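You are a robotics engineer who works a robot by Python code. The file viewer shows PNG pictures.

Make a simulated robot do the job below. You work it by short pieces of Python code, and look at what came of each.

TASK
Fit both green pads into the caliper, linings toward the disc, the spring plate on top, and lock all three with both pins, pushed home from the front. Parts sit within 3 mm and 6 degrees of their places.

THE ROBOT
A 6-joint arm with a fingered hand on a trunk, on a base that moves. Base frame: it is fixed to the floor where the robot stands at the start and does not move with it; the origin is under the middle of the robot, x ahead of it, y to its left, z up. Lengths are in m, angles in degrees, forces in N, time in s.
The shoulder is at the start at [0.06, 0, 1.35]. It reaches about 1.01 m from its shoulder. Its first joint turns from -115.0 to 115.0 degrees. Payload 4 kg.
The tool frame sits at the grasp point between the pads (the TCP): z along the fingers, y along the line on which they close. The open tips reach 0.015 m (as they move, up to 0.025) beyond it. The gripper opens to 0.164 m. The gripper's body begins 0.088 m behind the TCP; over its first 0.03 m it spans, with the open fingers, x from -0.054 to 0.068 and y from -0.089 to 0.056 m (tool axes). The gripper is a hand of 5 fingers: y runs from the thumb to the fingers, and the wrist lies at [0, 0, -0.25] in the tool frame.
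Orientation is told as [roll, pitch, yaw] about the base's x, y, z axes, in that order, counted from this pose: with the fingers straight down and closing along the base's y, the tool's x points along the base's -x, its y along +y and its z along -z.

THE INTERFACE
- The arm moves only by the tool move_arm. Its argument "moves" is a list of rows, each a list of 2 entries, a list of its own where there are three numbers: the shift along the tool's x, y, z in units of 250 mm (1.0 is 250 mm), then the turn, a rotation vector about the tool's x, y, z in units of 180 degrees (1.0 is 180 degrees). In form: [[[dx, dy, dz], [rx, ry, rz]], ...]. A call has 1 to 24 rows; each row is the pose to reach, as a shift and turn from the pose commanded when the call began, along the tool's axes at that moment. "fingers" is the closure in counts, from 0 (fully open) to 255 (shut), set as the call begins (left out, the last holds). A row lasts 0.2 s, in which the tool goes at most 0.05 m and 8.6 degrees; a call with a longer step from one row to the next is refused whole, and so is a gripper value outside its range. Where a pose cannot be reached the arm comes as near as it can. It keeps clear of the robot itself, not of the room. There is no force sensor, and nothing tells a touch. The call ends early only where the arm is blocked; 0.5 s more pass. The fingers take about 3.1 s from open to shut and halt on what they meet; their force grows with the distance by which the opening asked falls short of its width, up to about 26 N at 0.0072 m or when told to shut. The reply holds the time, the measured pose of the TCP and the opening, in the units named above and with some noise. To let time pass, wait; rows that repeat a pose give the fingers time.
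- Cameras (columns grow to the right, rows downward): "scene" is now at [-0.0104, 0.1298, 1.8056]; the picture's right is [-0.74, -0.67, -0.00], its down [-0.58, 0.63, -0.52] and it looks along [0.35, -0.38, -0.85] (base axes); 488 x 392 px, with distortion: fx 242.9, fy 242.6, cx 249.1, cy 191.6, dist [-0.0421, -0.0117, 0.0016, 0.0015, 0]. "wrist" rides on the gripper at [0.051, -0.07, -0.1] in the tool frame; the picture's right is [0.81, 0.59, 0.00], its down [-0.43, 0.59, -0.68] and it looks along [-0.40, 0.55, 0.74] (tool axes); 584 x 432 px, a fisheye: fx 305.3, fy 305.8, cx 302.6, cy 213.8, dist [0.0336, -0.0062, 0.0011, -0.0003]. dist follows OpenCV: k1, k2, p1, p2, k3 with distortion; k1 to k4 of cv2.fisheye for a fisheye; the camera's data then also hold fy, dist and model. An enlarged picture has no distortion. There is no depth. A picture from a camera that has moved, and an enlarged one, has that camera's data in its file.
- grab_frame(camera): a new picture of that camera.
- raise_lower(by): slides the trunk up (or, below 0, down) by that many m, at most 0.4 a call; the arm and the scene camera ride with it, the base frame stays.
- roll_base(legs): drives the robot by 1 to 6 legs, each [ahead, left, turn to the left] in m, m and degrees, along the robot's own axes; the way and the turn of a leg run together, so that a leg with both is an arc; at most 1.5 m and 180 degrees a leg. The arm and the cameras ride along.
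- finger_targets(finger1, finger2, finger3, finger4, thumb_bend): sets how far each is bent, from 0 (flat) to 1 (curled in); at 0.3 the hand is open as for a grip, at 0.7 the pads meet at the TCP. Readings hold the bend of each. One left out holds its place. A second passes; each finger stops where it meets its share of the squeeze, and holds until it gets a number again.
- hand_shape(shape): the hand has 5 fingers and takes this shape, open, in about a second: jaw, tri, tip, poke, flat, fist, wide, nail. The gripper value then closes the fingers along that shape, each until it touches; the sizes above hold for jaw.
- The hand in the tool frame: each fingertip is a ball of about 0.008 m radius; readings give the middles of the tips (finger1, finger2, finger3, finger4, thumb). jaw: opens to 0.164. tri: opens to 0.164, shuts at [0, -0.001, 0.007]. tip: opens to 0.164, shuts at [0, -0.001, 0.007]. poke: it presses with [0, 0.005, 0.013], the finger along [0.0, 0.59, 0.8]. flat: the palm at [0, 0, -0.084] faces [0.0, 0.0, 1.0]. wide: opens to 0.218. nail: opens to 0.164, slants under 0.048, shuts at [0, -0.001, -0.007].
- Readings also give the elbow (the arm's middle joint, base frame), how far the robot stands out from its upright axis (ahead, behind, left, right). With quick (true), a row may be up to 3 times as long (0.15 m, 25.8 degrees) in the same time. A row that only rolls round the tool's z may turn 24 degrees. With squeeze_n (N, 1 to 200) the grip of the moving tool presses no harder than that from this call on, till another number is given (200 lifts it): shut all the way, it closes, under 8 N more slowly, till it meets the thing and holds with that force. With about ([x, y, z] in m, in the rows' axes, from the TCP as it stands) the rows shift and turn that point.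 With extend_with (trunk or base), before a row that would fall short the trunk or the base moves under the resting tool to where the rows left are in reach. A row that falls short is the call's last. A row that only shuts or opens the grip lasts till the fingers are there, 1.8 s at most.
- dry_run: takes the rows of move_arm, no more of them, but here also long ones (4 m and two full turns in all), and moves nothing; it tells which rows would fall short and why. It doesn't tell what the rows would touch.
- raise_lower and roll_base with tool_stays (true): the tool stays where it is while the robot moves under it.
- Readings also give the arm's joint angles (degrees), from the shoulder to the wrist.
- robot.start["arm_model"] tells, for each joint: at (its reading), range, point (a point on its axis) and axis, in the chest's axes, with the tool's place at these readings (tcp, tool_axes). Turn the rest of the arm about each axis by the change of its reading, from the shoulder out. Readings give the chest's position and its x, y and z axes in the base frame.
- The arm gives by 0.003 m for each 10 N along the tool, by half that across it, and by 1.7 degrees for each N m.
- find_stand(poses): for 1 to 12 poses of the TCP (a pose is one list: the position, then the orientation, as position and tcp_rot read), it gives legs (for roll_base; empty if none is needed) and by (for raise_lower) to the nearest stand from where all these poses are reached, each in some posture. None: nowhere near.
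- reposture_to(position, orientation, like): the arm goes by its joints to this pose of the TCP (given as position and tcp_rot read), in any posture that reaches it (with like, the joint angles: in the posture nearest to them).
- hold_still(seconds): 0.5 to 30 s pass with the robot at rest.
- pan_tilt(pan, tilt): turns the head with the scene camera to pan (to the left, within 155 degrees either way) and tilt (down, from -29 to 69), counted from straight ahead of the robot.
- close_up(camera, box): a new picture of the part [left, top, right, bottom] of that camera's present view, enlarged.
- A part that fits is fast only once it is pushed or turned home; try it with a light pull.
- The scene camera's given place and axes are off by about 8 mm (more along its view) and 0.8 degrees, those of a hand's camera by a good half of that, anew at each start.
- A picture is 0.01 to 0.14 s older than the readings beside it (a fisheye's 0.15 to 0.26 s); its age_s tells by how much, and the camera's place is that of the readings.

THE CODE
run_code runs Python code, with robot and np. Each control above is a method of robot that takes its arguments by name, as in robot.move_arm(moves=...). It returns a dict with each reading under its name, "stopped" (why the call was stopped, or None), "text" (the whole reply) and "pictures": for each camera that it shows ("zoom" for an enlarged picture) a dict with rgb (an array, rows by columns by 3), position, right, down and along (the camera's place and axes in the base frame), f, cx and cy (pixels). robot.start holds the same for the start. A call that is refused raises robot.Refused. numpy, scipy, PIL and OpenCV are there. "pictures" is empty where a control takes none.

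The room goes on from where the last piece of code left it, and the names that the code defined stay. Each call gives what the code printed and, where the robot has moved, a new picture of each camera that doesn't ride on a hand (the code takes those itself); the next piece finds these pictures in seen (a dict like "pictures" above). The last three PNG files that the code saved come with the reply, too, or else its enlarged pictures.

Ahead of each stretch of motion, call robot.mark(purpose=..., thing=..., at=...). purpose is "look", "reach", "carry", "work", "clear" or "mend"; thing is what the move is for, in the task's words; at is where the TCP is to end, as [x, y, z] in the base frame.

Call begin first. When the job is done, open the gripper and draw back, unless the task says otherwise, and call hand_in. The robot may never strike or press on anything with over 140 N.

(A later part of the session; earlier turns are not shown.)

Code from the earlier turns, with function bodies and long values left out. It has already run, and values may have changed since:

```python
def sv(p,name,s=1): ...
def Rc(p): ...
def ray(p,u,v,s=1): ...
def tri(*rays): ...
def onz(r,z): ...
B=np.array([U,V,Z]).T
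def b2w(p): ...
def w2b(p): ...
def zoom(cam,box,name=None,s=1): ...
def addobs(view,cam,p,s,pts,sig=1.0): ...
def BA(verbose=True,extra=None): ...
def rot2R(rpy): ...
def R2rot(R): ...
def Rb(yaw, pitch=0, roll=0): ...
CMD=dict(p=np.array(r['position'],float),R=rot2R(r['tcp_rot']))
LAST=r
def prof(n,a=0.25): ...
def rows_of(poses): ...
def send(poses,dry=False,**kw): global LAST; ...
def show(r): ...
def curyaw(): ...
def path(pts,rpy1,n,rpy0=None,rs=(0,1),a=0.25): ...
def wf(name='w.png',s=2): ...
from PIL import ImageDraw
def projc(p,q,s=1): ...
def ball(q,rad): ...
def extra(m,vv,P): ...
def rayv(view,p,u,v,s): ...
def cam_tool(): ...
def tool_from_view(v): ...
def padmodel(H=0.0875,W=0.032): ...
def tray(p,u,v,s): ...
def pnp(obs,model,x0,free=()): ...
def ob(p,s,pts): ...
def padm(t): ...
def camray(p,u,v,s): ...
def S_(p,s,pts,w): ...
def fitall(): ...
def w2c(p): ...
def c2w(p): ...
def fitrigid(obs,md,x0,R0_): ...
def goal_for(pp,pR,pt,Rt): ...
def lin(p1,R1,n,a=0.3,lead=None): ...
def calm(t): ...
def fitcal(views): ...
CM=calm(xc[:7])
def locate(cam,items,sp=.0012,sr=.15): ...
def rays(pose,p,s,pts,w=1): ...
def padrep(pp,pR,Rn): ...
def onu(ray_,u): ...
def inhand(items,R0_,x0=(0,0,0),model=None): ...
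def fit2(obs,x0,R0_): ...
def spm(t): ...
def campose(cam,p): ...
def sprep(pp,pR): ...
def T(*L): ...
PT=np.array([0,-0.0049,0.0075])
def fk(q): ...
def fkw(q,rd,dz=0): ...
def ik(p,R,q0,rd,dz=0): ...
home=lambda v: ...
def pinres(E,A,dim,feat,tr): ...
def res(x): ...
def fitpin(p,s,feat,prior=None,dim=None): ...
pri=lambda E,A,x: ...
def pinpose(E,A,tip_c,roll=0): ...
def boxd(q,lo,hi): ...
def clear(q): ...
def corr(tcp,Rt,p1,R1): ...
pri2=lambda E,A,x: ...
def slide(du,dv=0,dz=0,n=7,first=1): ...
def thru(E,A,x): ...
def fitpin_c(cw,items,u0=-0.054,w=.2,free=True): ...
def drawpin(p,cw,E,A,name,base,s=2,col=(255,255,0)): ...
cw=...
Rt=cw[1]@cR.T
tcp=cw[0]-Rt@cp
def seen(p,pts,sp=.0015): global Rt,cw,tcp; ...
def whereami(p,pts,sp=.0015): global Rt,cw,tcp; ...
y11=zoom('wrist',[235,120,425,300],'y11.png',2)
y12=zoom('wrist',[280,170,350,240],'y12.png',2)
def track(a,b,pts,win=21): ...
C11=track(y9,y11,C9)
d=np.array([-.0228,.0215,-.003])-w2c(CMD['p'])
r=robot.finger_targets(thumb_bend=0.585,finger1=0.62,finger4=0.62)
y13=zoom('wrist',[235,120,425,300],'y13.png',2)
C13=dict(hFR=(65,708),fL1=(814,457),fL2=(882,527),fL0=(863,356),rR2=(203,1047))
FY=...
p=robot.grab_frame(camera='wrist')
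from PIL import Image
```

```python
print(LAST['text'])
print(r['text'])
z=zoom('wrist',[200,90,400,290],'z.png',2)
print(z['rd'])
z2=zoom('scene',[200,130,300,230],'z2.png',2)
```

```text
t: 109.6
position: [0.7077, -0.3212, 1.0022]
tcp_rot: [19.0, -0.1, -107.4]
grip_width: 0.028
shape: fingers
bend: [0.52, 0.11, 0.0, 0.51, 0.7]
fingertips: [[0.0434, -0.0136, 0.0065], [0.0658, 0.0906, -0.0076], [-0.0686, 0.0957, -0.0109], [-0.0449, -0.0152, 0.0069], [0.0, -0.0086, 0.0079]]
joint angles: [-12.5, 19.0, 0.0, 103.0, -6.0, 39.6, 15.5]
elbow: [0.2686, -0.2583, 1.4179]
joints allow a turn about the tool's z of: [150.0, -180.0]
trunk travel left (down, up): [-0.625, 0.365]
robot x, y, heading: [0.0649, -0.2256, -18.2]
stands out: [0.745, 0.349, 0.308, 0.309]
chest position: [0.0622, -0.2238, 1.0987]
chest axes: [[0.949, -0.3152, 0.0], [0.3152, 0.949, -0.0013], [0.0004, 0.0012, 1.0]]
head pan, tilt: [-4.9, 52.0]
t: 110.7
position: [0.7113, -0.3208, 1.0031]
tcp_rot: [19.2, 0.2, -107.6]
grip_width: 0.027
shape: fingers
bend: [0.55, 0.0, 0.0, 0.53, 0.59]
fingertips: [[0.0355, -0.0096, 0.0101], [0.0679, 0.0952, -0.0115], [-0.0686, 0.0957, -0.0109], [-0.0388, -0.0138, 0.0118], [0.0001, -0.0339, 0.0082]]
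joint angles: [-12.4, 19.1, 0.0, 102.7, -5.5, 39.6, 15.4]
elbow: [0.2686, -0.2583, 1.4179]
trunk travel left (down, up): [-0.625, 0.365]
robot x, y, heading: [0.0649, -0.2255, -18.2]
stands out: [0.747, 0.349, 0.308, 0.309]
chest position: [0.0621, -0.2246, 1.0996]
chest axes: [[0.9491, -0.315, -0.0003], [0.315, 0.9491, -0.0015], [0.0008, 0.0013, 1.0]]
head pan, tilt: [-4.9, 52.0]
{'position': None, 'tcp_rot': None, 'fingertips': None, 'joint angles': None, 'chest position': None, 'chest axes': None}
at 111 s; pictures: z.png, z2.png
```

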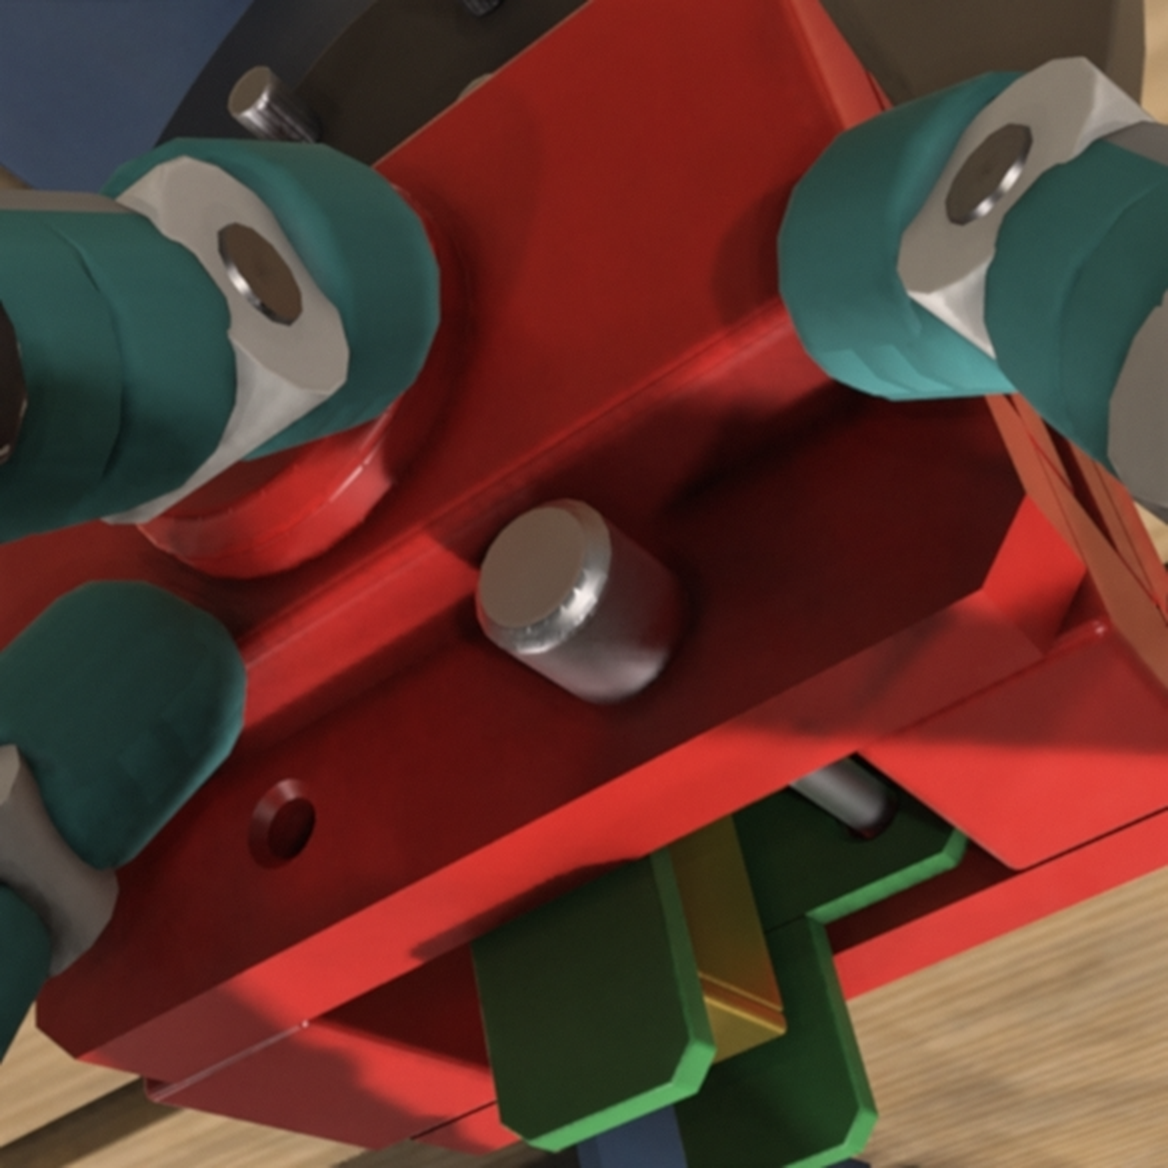

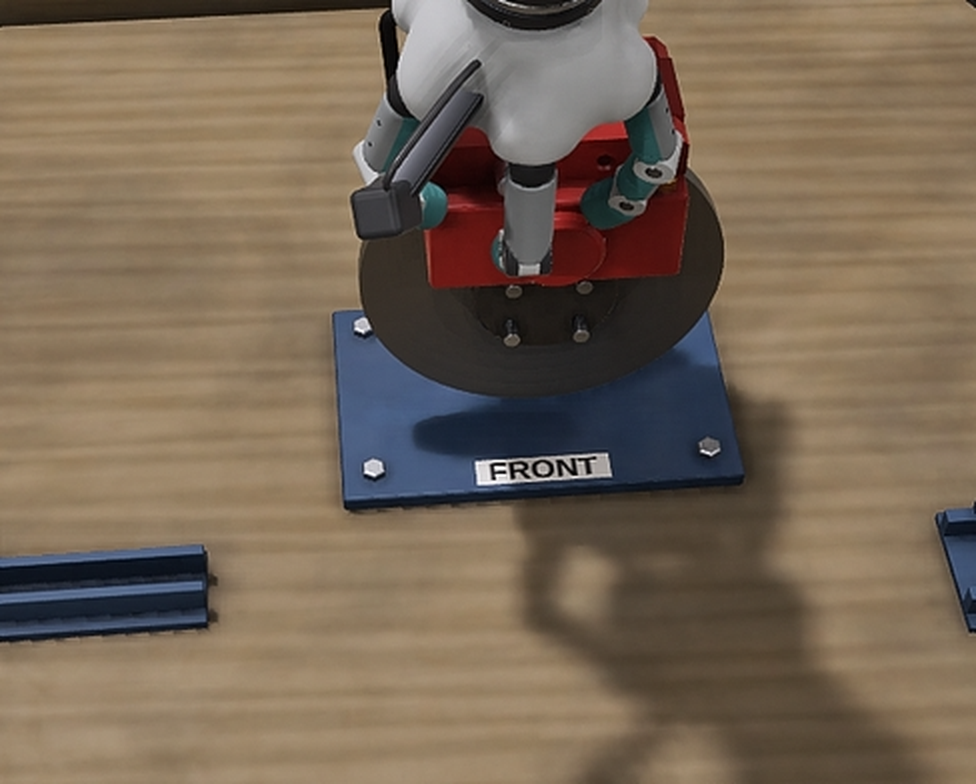

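```python
ps=slide(0.0025,-0.0010,0.0022,n=3,first=2)
robot.mark(purpose='work',thing='first pin (light pull check)',at=[float(x) for x in ps[-1][0]])
r=send(ps)
r=robot.finger_targets(finger1=0.72,finger4=0.72); print(r['bend'],r['fingertips'])
za=zoom('wrist',[200,90,400,290],'z.png',2)
```

```text
t 111.6 stopped None pos_b [ 0.7778 -0.077   1.0052] err mm [-2.5  0.6  1.5] rot err [ 0.21  0.59 -0.45] grip 0.0264 joints [-12.2, 19.3, 0.0, 102.1, -5.1, 40.1, 15.1] chest [0.062, -0.2244, 1.0996]
[0.54, 0.0, 0.0, 0.56, 0.59] [[0.0349, -0.012, 0.012], [0.0679, 0.0952, -0.0115], [-0.0686, 0.0957, -0.0109], [-0.0321, -0.0156, 0.0112], [0.0001, -0.0339, 0.0082]]
at 113 s; pictures: scene, z.png
```

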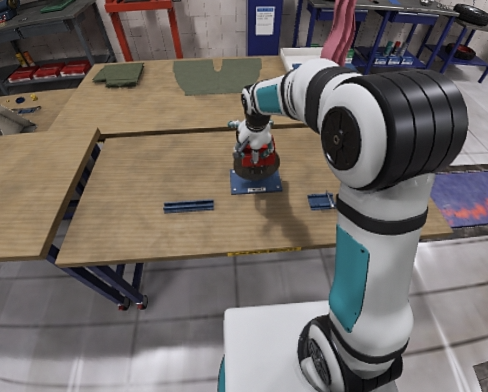

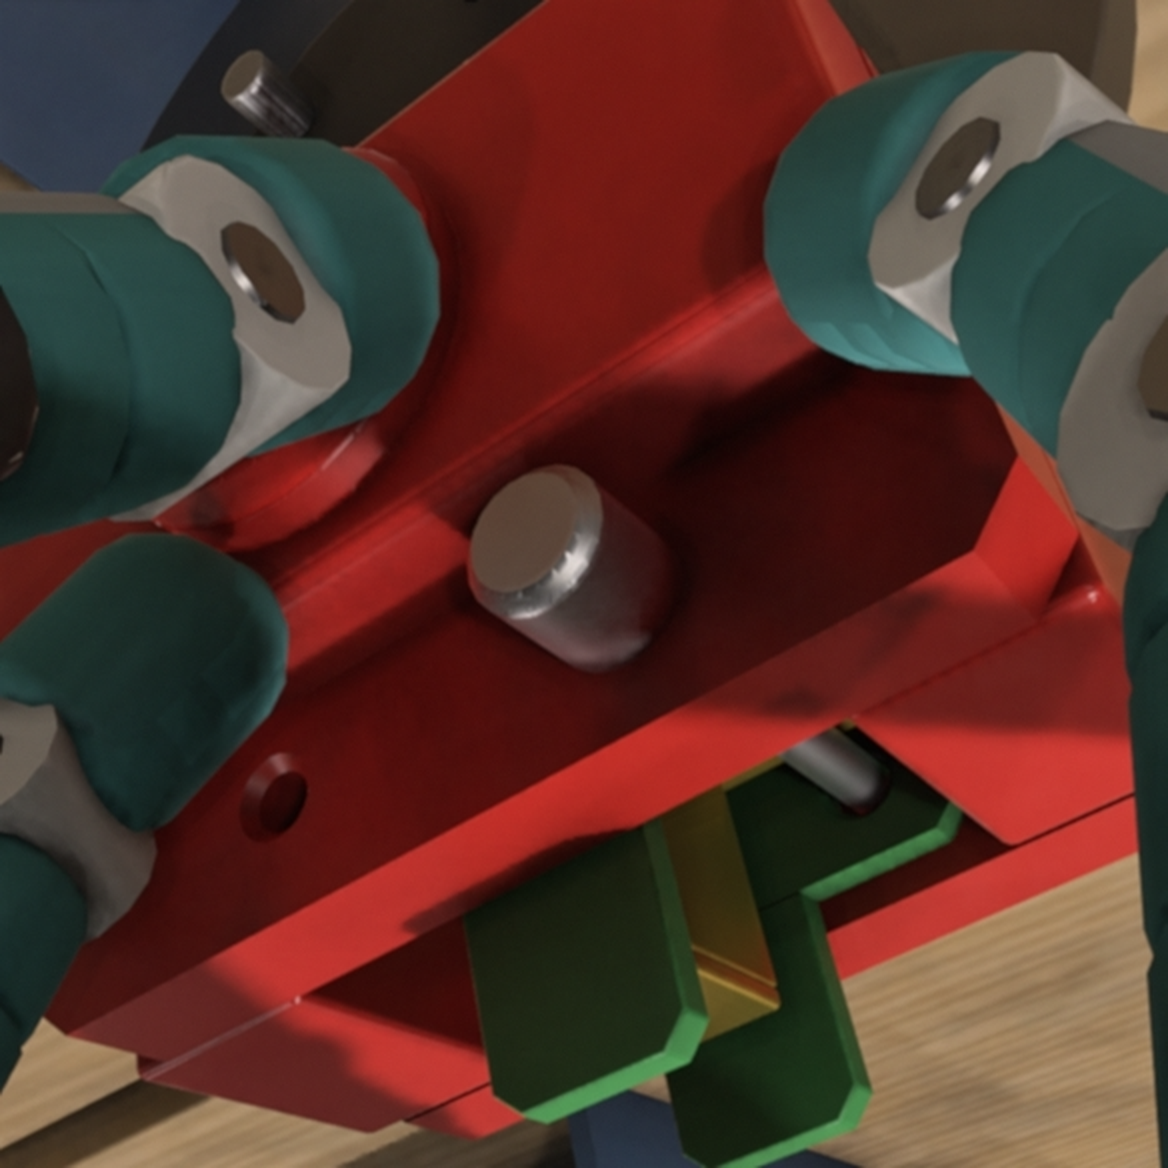

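```python
ps=slide(-0.002,0.0,0.006,n=3,first=1)
robot.mark(purpose='work',thing='first pin (light pull check)',at=[float(x) for x in ps[-1][0]])
r=robot.finger_targets(finger1=0.5,finger4=0.5); print(r['bend'],r['fingertips'])
r=send(ps)
r=robot.finger_targets(finger1=0.62,finger4=0.62); print(r['bend'],r['fingertips'],r['position'])
za=zoom('wrist',[200,90,400,290],'z.png',2)
```

```text
[0.49, 0.0, 0.0, 0.47, 0.59] [[0.0458, -0.0153, 0.0113], [0.0679, 0.0952, -0.0115], [-0.0686, 0.0957, -0.0109], [-0.0495, -0.0197, 0.0116], [0.0001, -0.0339, 0.0082]]
t 114.9 stopped None pos_b [ 0.7797 -0.0771  1.0102] err mm [1.4 0.5 0.5] rot err [-0.18  0.08 -0.05] grip 0.0355 joints [-12.3, 18.8, 0.0, 102.1, -5.8, 40.2, 15.2] chest [0.0632, -0.2249, 1.1]
[0.59, 0.0, 0.0, 0.6, 0.58] [[0.0282, -0.0086, 0.0075], [0.0679, 0.0952, -0.0115], [-0.0686, 0.0957, -0.0109], [-0.0268, -0.0092, 0.0078], [-0.0009, -0.0333, 0.0058]] [0.7138, -0.323, 1.0101]
at 116 s; pictures: scene, z.png
```

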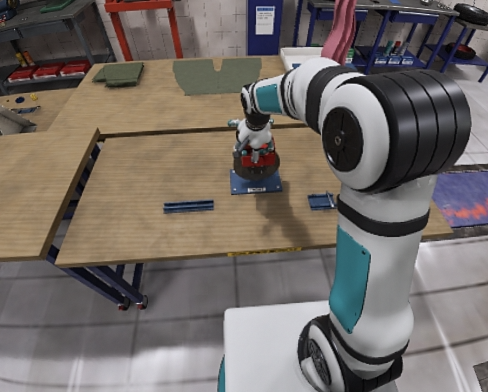

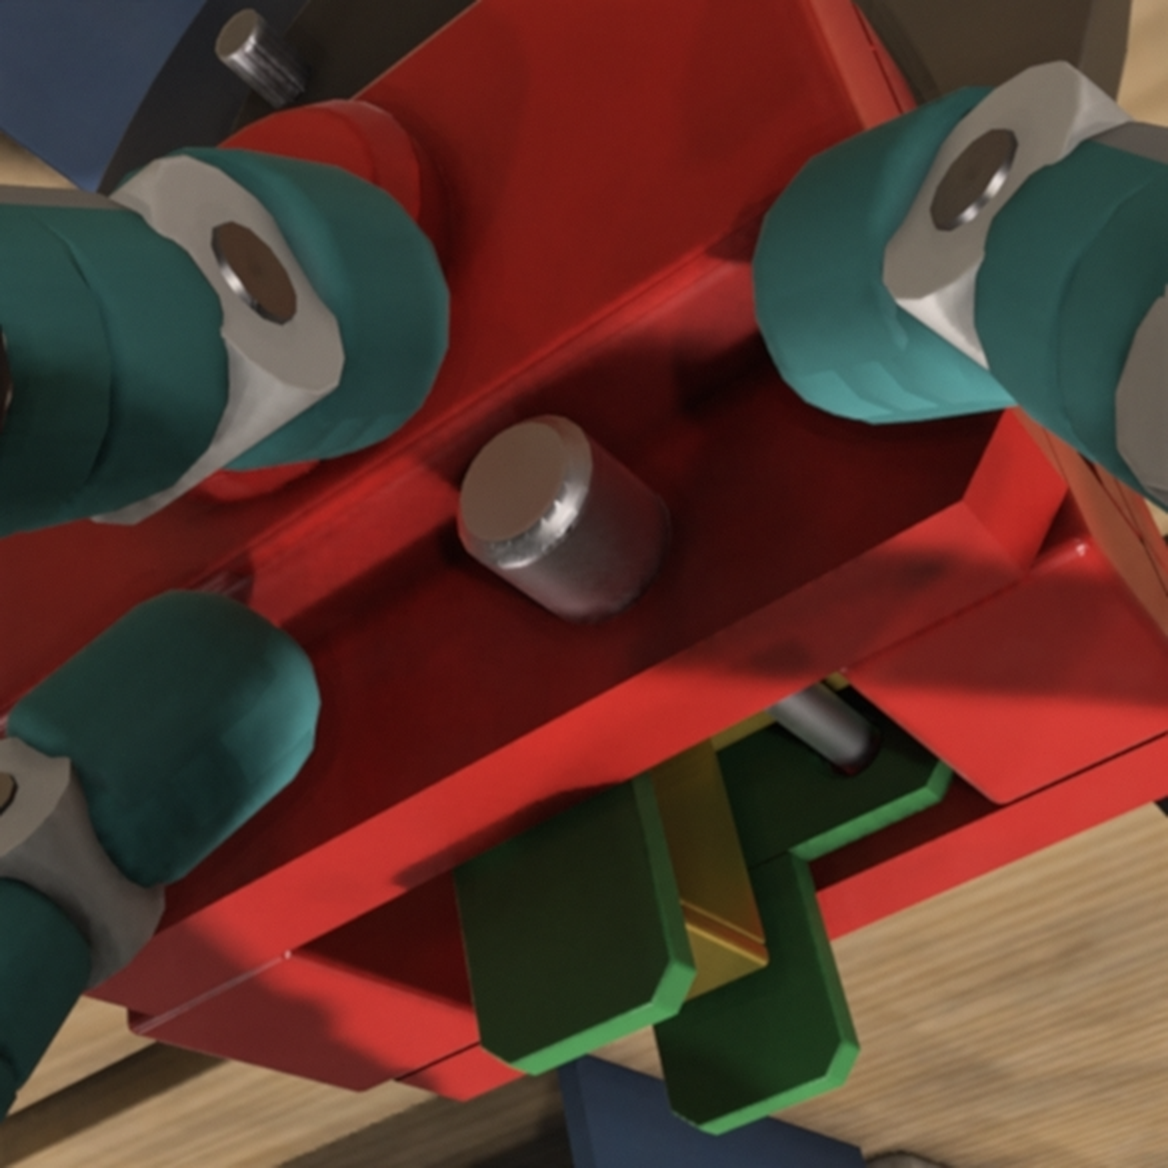

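```python
za=zoom('wrist',[200,90,400,290],'z.png',2)
print(w2c(CMD['p'])*1e3, w2c(np.array(r['position']))*1e3)
```

```text
[-22.3  20.5   5.2] [-20.9355  21.0201   5.6162]
at 116 s; pictures: z.png
```

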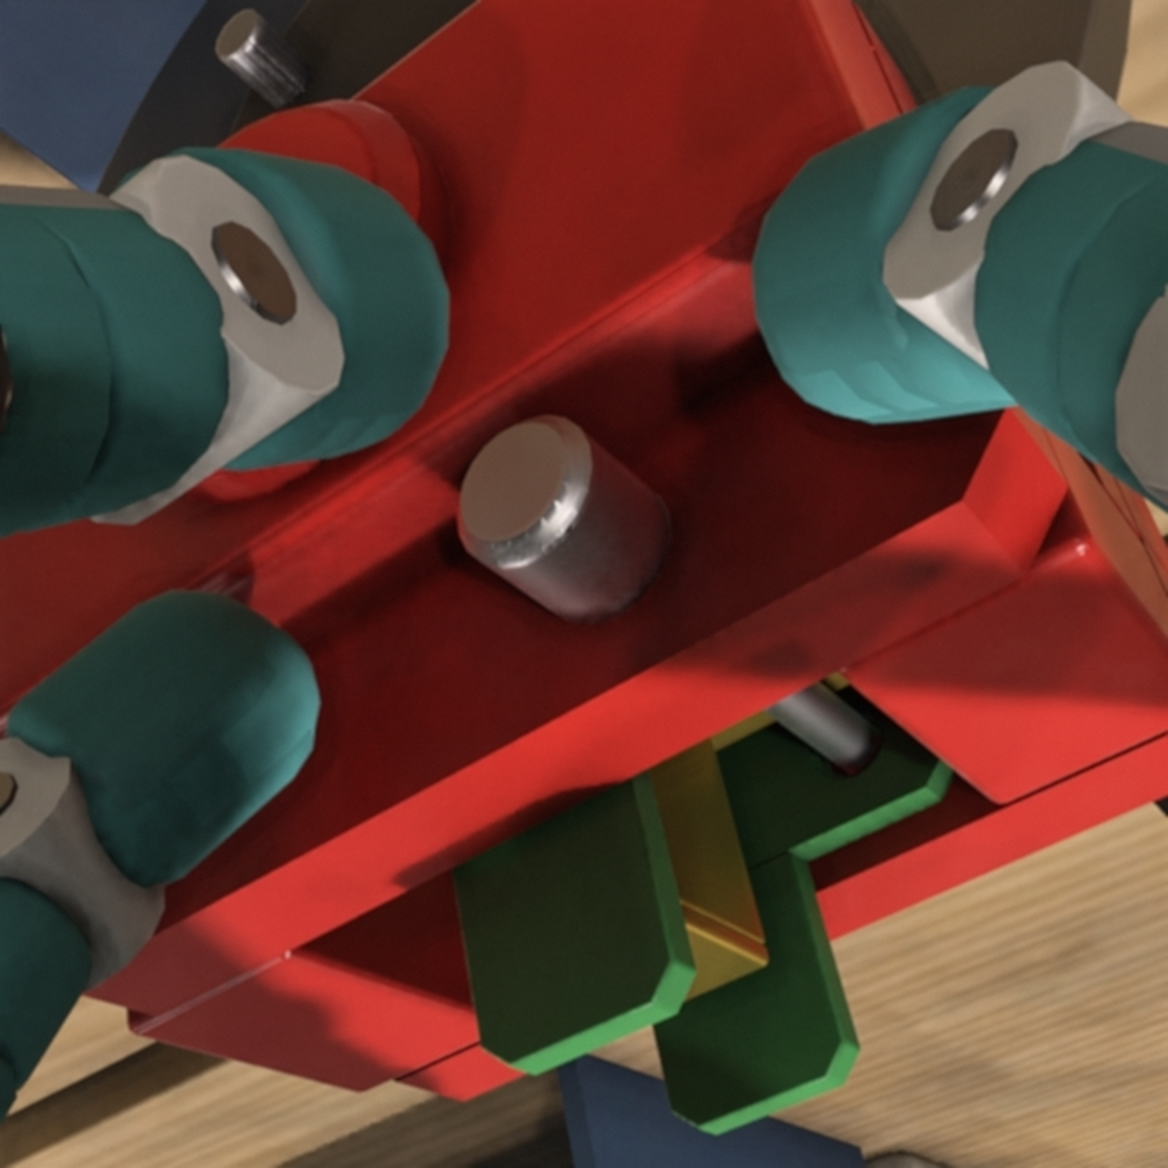

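```python
r=send(slide(0.0,0.0,-0.006,n=3,first=2))
r=robot.finger_targets(finger1=0.72,finger4=0.72); print(r['bend'],r['fingertips'],w2c(np.array(r['position']))*1e3)
za=zoom('wrist',[200,90,400,290],'z.png',2)
```

```text
t 116.8 stopped None pos_b [ 0.7793 -0.0768  1.0035] err mm [ 0.9  0.8 -0.2] rot err [-0.18  0.08 -0.05] grip 0.0197 joints [-12.3, 19.2, 0.0, 102.6, -5.9, 39.4, 15.3] chest [0.0632, -0.2249, 1.1]
[0.66, 0.0, 0.0, 0.66, 0.58] [[0.0122, -0.003, 0.0092], [0.0679, 0.0952, -0.0115], [-0.0686, 0.0957, -0.0109], [-0.0128, -0.0026, 0.009], [-0.0009, -0.0333, 0.0058]] [-22.4312  20.443   -0.5838]
at 118 s; pictures: scene, z.png
```

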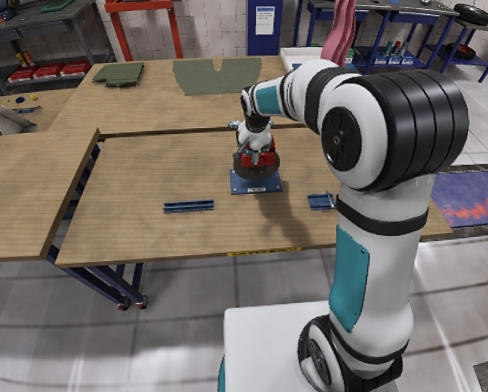

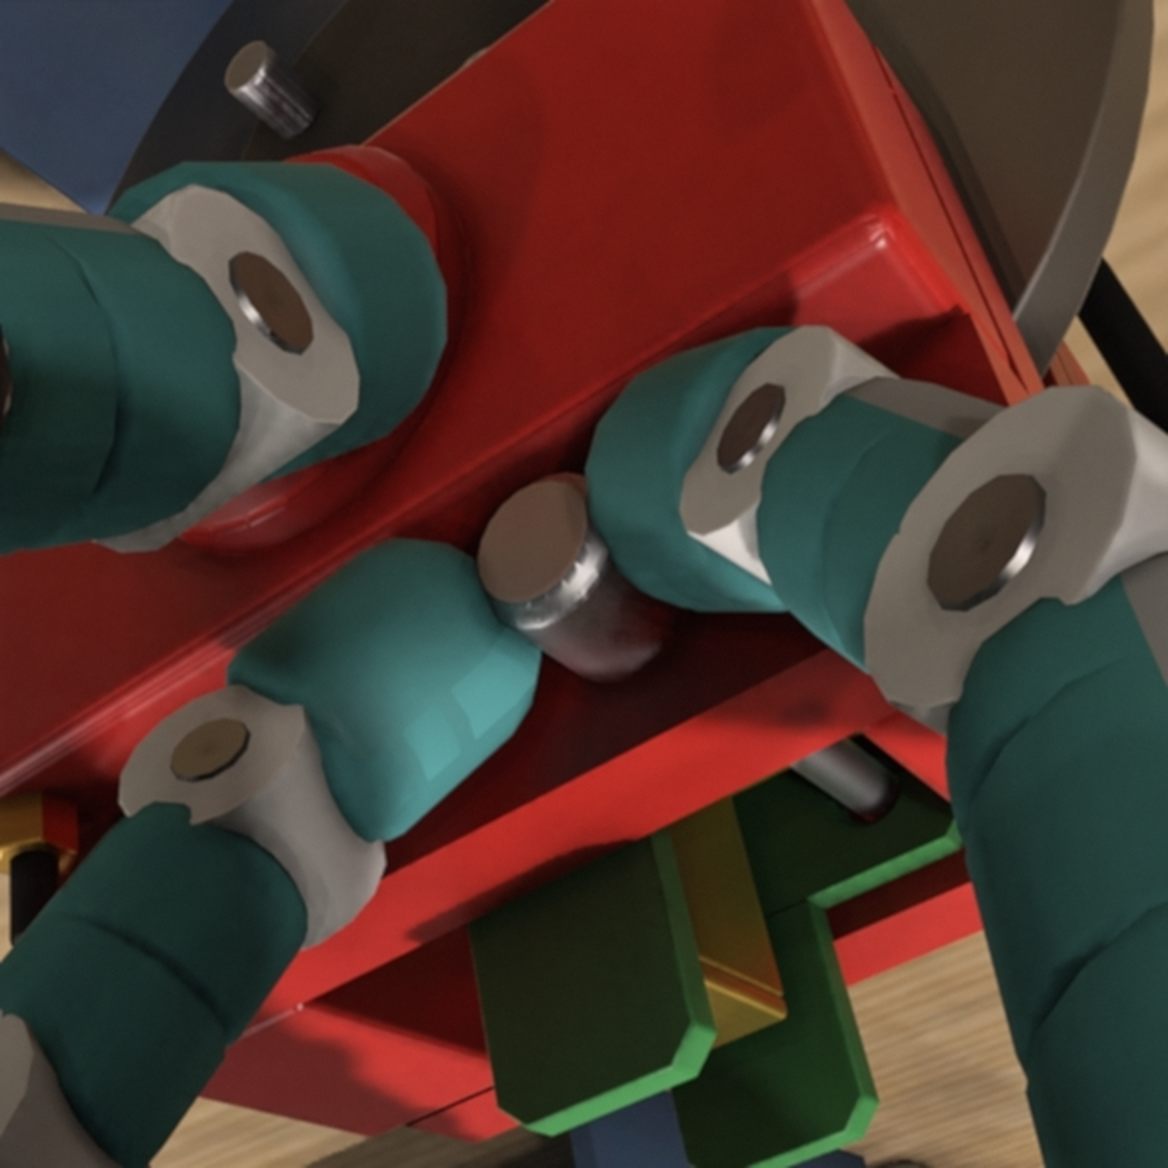

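```python
r=send(slide(-0.003,0,0,n=3)); print(r['bend'],r['fingertips'],w2c(np.array(r['position']))*1e3)
zb=zoom('wrist',[200,90,400,290],'z.png',2)
pts={'end':(535,540),'chamf':(560,598),'stud':(250,70),'ledge':(884,228),'tab':(712,1035),'tab2':(535,1130),'dot':(300,1007),'shaftend':(870,808)}
t=track(za,zb,pts,win=25)
for k in pts: print(k,np.round(np.array(t[k])-pts[k],1))
```

```text
t 119.0 stopped None pos_b [ 0.775  -0.0767  1.0036] err mm [-0.3  1.  -0.1] rot err [-0.18  0.08 -0.15] grip 0.0182 joints [-12.4, 18.7, 0.0, 103.1, -6.0, 39.3, 15.4] chest [0.0631, -0.2249, 1.1]
[0.66, 0.0, 0.0, 0.67, 0.58] [[0.0133, -0.0025, 0.0096], [0.0679, 0.0952, -0.0115], [-0.0686, 0.0957, -0.0109], [-0.0118, -0.0015, 0.0085], [-0.0009, -0.0333, 0.0058]] [-25.608   21.5373  -0.8838]
end [14.8  0.2]
chamf [14.3 -1.6]
stud [9.6 4.1]
ledge [12.4  5.7]
tab [12.  -2.7]
tab2 [13.7 -3.1]
dot [13.6 -1.6]
shaftend [ 8.3 -1.1]
at 119 s; pictures: scene, z.png
```

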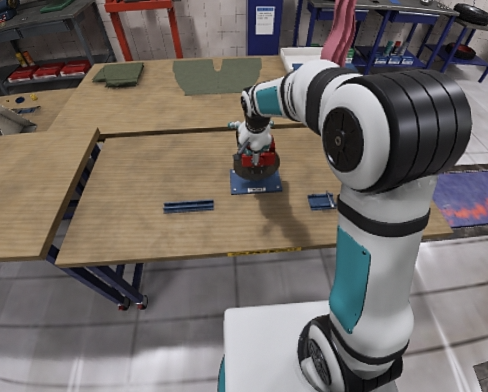

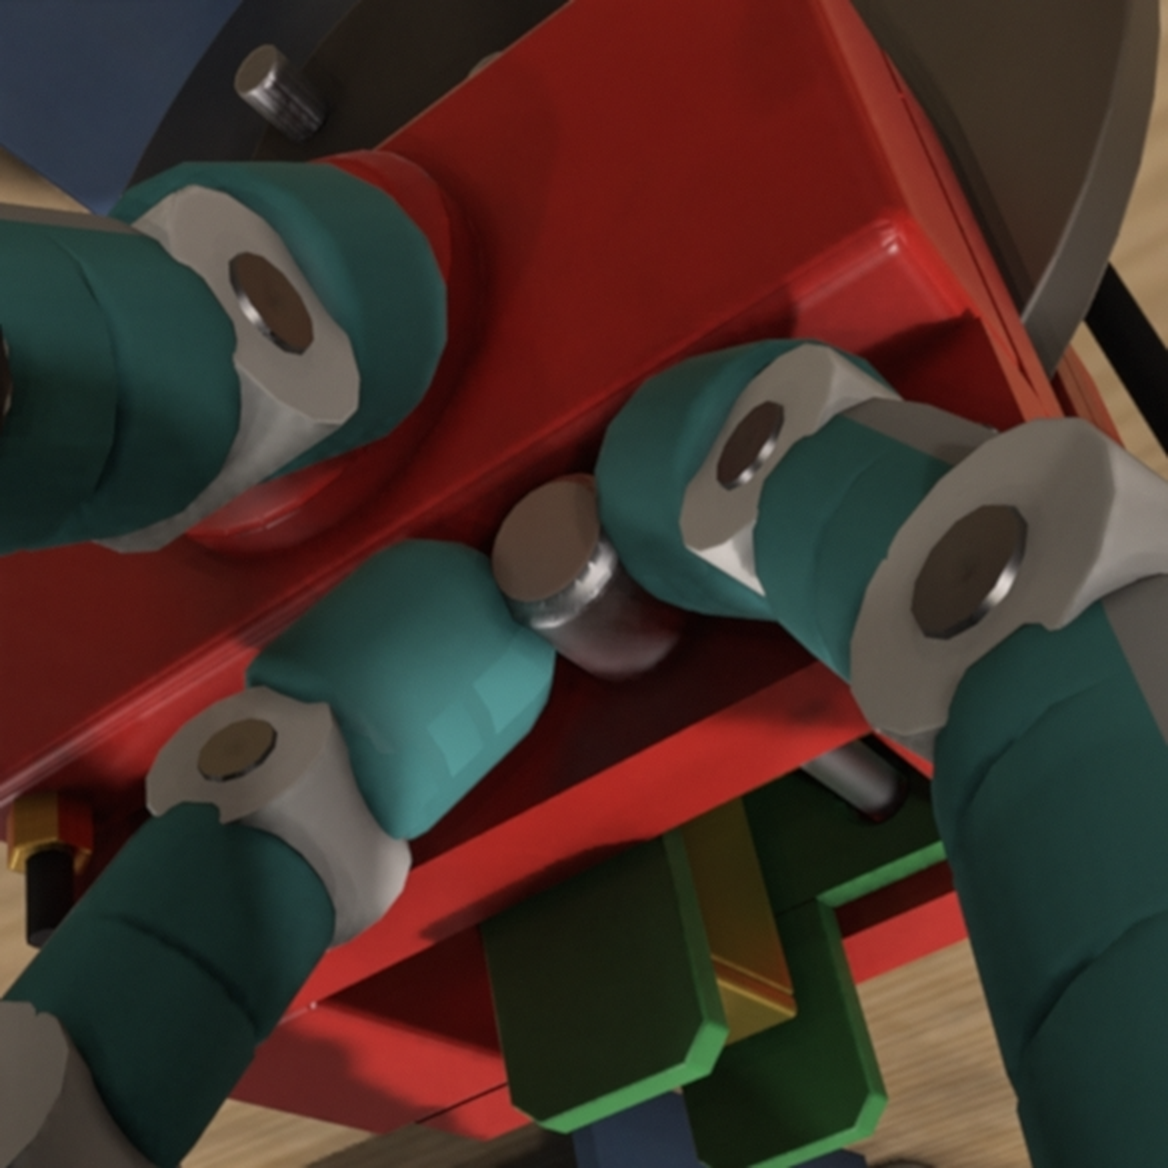

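```python
print(PT,BA, globals().get('BB'))
RP=Rb(-88.7,0,15)
A2=B@np.array([np.cos(np.radians(1.3)),np.sin(np.radians(1.3)),0])
E2=b2w(np.array([0.6622,-0.3799,0.8000]))
G2=E2+A2*0.0052-RP@PT; print('grasp',w2b(G2))
hov=w2b(G2)+[0,0,0.028]
ps=path([[0.745,-0.078,1.035],[0.66,-0.17,1.05],[0.655,-0.375,1.0],hov],[15,0,-88.7],16,a=0.3)
tips=np.array([[.026,-.009,.008],[.068,.095,-.0115],[-.068,.095,-.011],[-.026,-.009,.008],[0,-.034,.007],[.05,.06,-.05],[-.05,.06,-.05]])
def clear2(q):
    c=w2c(q);return min(clear(q),boxd(c,[-.001,-.015,0],[.041,.015,.023]),boxd(c,[-.029,.014,-.02],[-.014,.028,-.006]),boxd(c,[-.025,-.052,-.03],[-.017,-.044,-.007]))
for p_,R_ in ps: print(np.round(w2b(p_),3),np.round([clear2(p_+R_@t)*1e3 for t in tips]))
send(ps,dry=True)
```

```text
[ 0.     -0.0049  0.0075] <function BA at 0x7f0db1793a60> None
grasp [ 0.6702 -0.3797  0.8085]
[ 0.772 -0.078  1.006] [16. 54. 42. 16. 25. 70. 48.]
[ 0.763 -0.082  1.013] [21. 58. 46. 27. 37. 74. 56.]
[ 0.748 -0.093  1.021] [32. 60. 58. 42. 54. 74. 68.]
[ 0.73  -0.115  1.026] [51. 55. 68. 55. 73. 74. 88.]
[ 0.712 -0.146  1.027] [ 73.  41.  85.  77.  94.  82. 103.]
[ 0.696 -0.182  1.023] [ 89.  40. 109. 104. 115.  90. 123.]
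[ 0.684 -0.218  1.014] [107.  53. 131. 125. 137.  99. 148.]
[ 0.675 -0.254  1.001] [124.  53. 153. 148. 155. 106. 166.]
[ 0.669 -0.288  0.982] [142.  70. 177. 174. 176. 120. 184.]
[ 0.665 -0.32   0.959] [163.  76. 202. 200. 198. 125. 204.]
[ 0.664 -0.346  0.931] [182.  94. 226. 222. 218. 135. 222.]
[ 0.665 -0.365  0.9  ] [196. 111. 245. 238. 232. 146. 237.]
[ 0.667 -0.375  0.873] [202. 120. 254. 245. 238. 154. 246.]
[ 0.669 -0.378  0.853] [204. 123. 257. 248. 240. 156. 249.]
[ 0.67  -0.38   0.841] [205. 124. 258. 248. 240. 157. 250.]
[ 0.67  -0.38   0.837] [205. 124. 259. 248. 240. 157. 250.]
steps 16 0.03916781467126447 0.39154632664895117
every row is in reach
fingertips at the last pose, as now bent (base frame): [[0.518, -0.562, 0.826], [0.619, -0.536, 0.871], [0.578, -0.667, 0.871], [0.51, -0.586, 0.826], [0.485, -0.566, 0.821]]
at 119 s; pictures: scene
```

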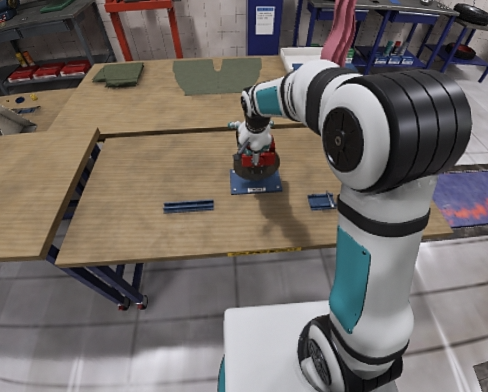

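```python
robot.mark(purpose='clear',thing='first pin',at=[float(x) for x in CMD['p']])
r=robot.finger_targets(finger1=0.605,finger4=0.605,thumb_bend=0.585); print(r['bend'],r['fingertips'])
zc=zoom('wrist',[200,90,400,290],'zc.png',2)
robot.mark(purpose='reach',thing='second pin',at=[float(x) for x in G2])
r=send(ps)
zh=zoom('wrist',[240,90,400,250],'z.png',2)
```

```text
[0.59, 0.0, 0.0, 0.59, 0.58] [[0.0274, -0.0093, 0.0084], [0.0679, 0.0952, -0.0115], [-0.0686, 0.0957, -0.0109], [-0.0284, -0.008, 0.0087], [-0.0009, -0.0333, 0.0058]]
t 123.9 stopped None pos_b [ 0.6704 -0.3799  0.8348] err mm [ 0.2 -0.2 -1.7] rot err [-0.2 -0.1  0.1] grip 0.0209 joints [24.8, 27.7, 0.0, 118.7, 18.4, 20.8, -42.5] chest [0.0628, -0.2252, 1.0998]
at 124 s; pictures: scene, zc.png, z.png
```

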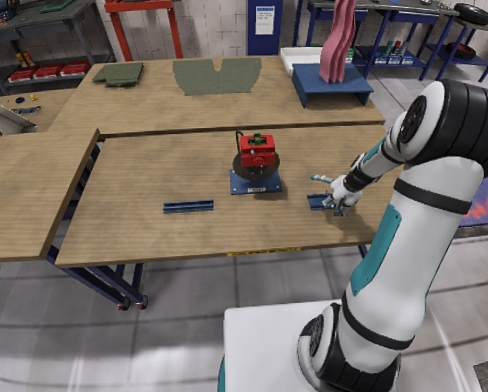

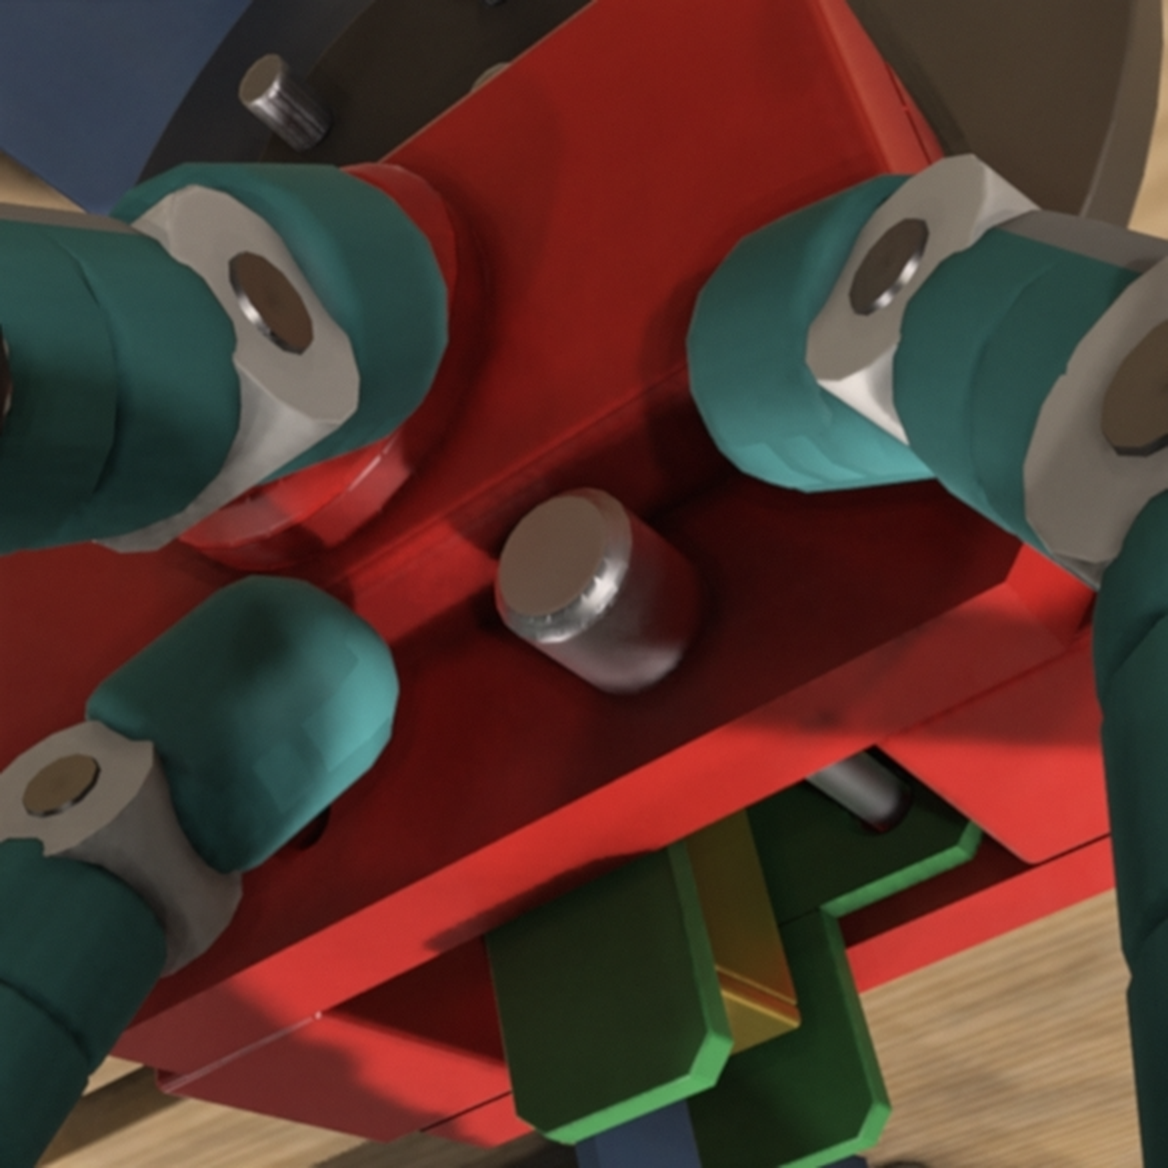

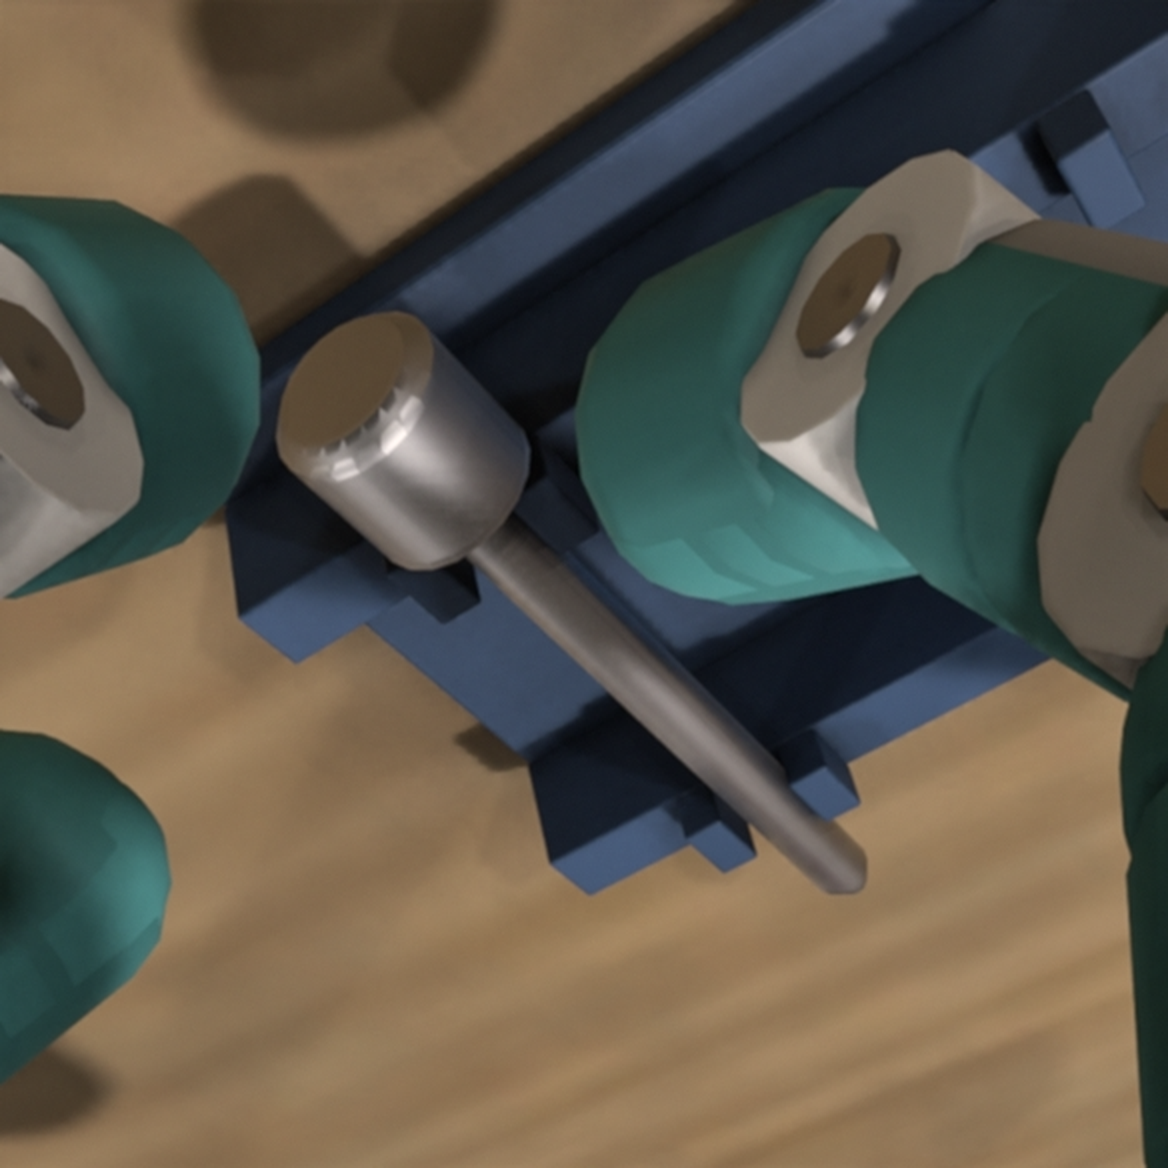

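```python
F={'end':[(343,380)],'head':[(440,342),(500,411),(300,478),(380,552)],'rim':[(529,458),(515,508),(480,545),(430,570)],
   'shaft':[(540,540),(620,611),(700,683),(490,578),(600,683),(700,779),(800,868)],'tip':[(849,877)]}
Eh,Ah=fitpin(zh,2,F)
Rm=rot2R(r['tcp_rot']); 
print('E bench',w2b(np.array(r['position'])+Rm@Eh),'by cmd',w2b(CMD['p']+CMD['R']@Eh),'A',w2b(Rm@Ah))
im=Image.open('z.png');dr=ImageDraw.Draw(im)
for k,v in F.items():
    for q in v: dr.ellipse([q[0]-2,q[1]-2,q[0]+2,q[1]+2],fill=(255,255,0))
im.crop((250,280,900,930)).resize((1300,1300),Image.LANCZOS).save('z1.png')
zs=zoom('scene',[218,118,298,182],'zs.png',2.5)
```

```text
end [ 44.5222 -63.9473 -94.5074] yaw,pitch [-9.1733 48.2696] at 5mm [ 43.6932 -60.5303 -90.6764] tip [ 30.567   -6.4259 -30.0158] rms 1.524
E bench [ 0.583  -0.3373  0.9092] by cmd [ 0.583  -0.3372  0.9112] A [ 0.83   -0.1411 -0.5396]
at 124 s; pictures: z1.png, zs.png
```

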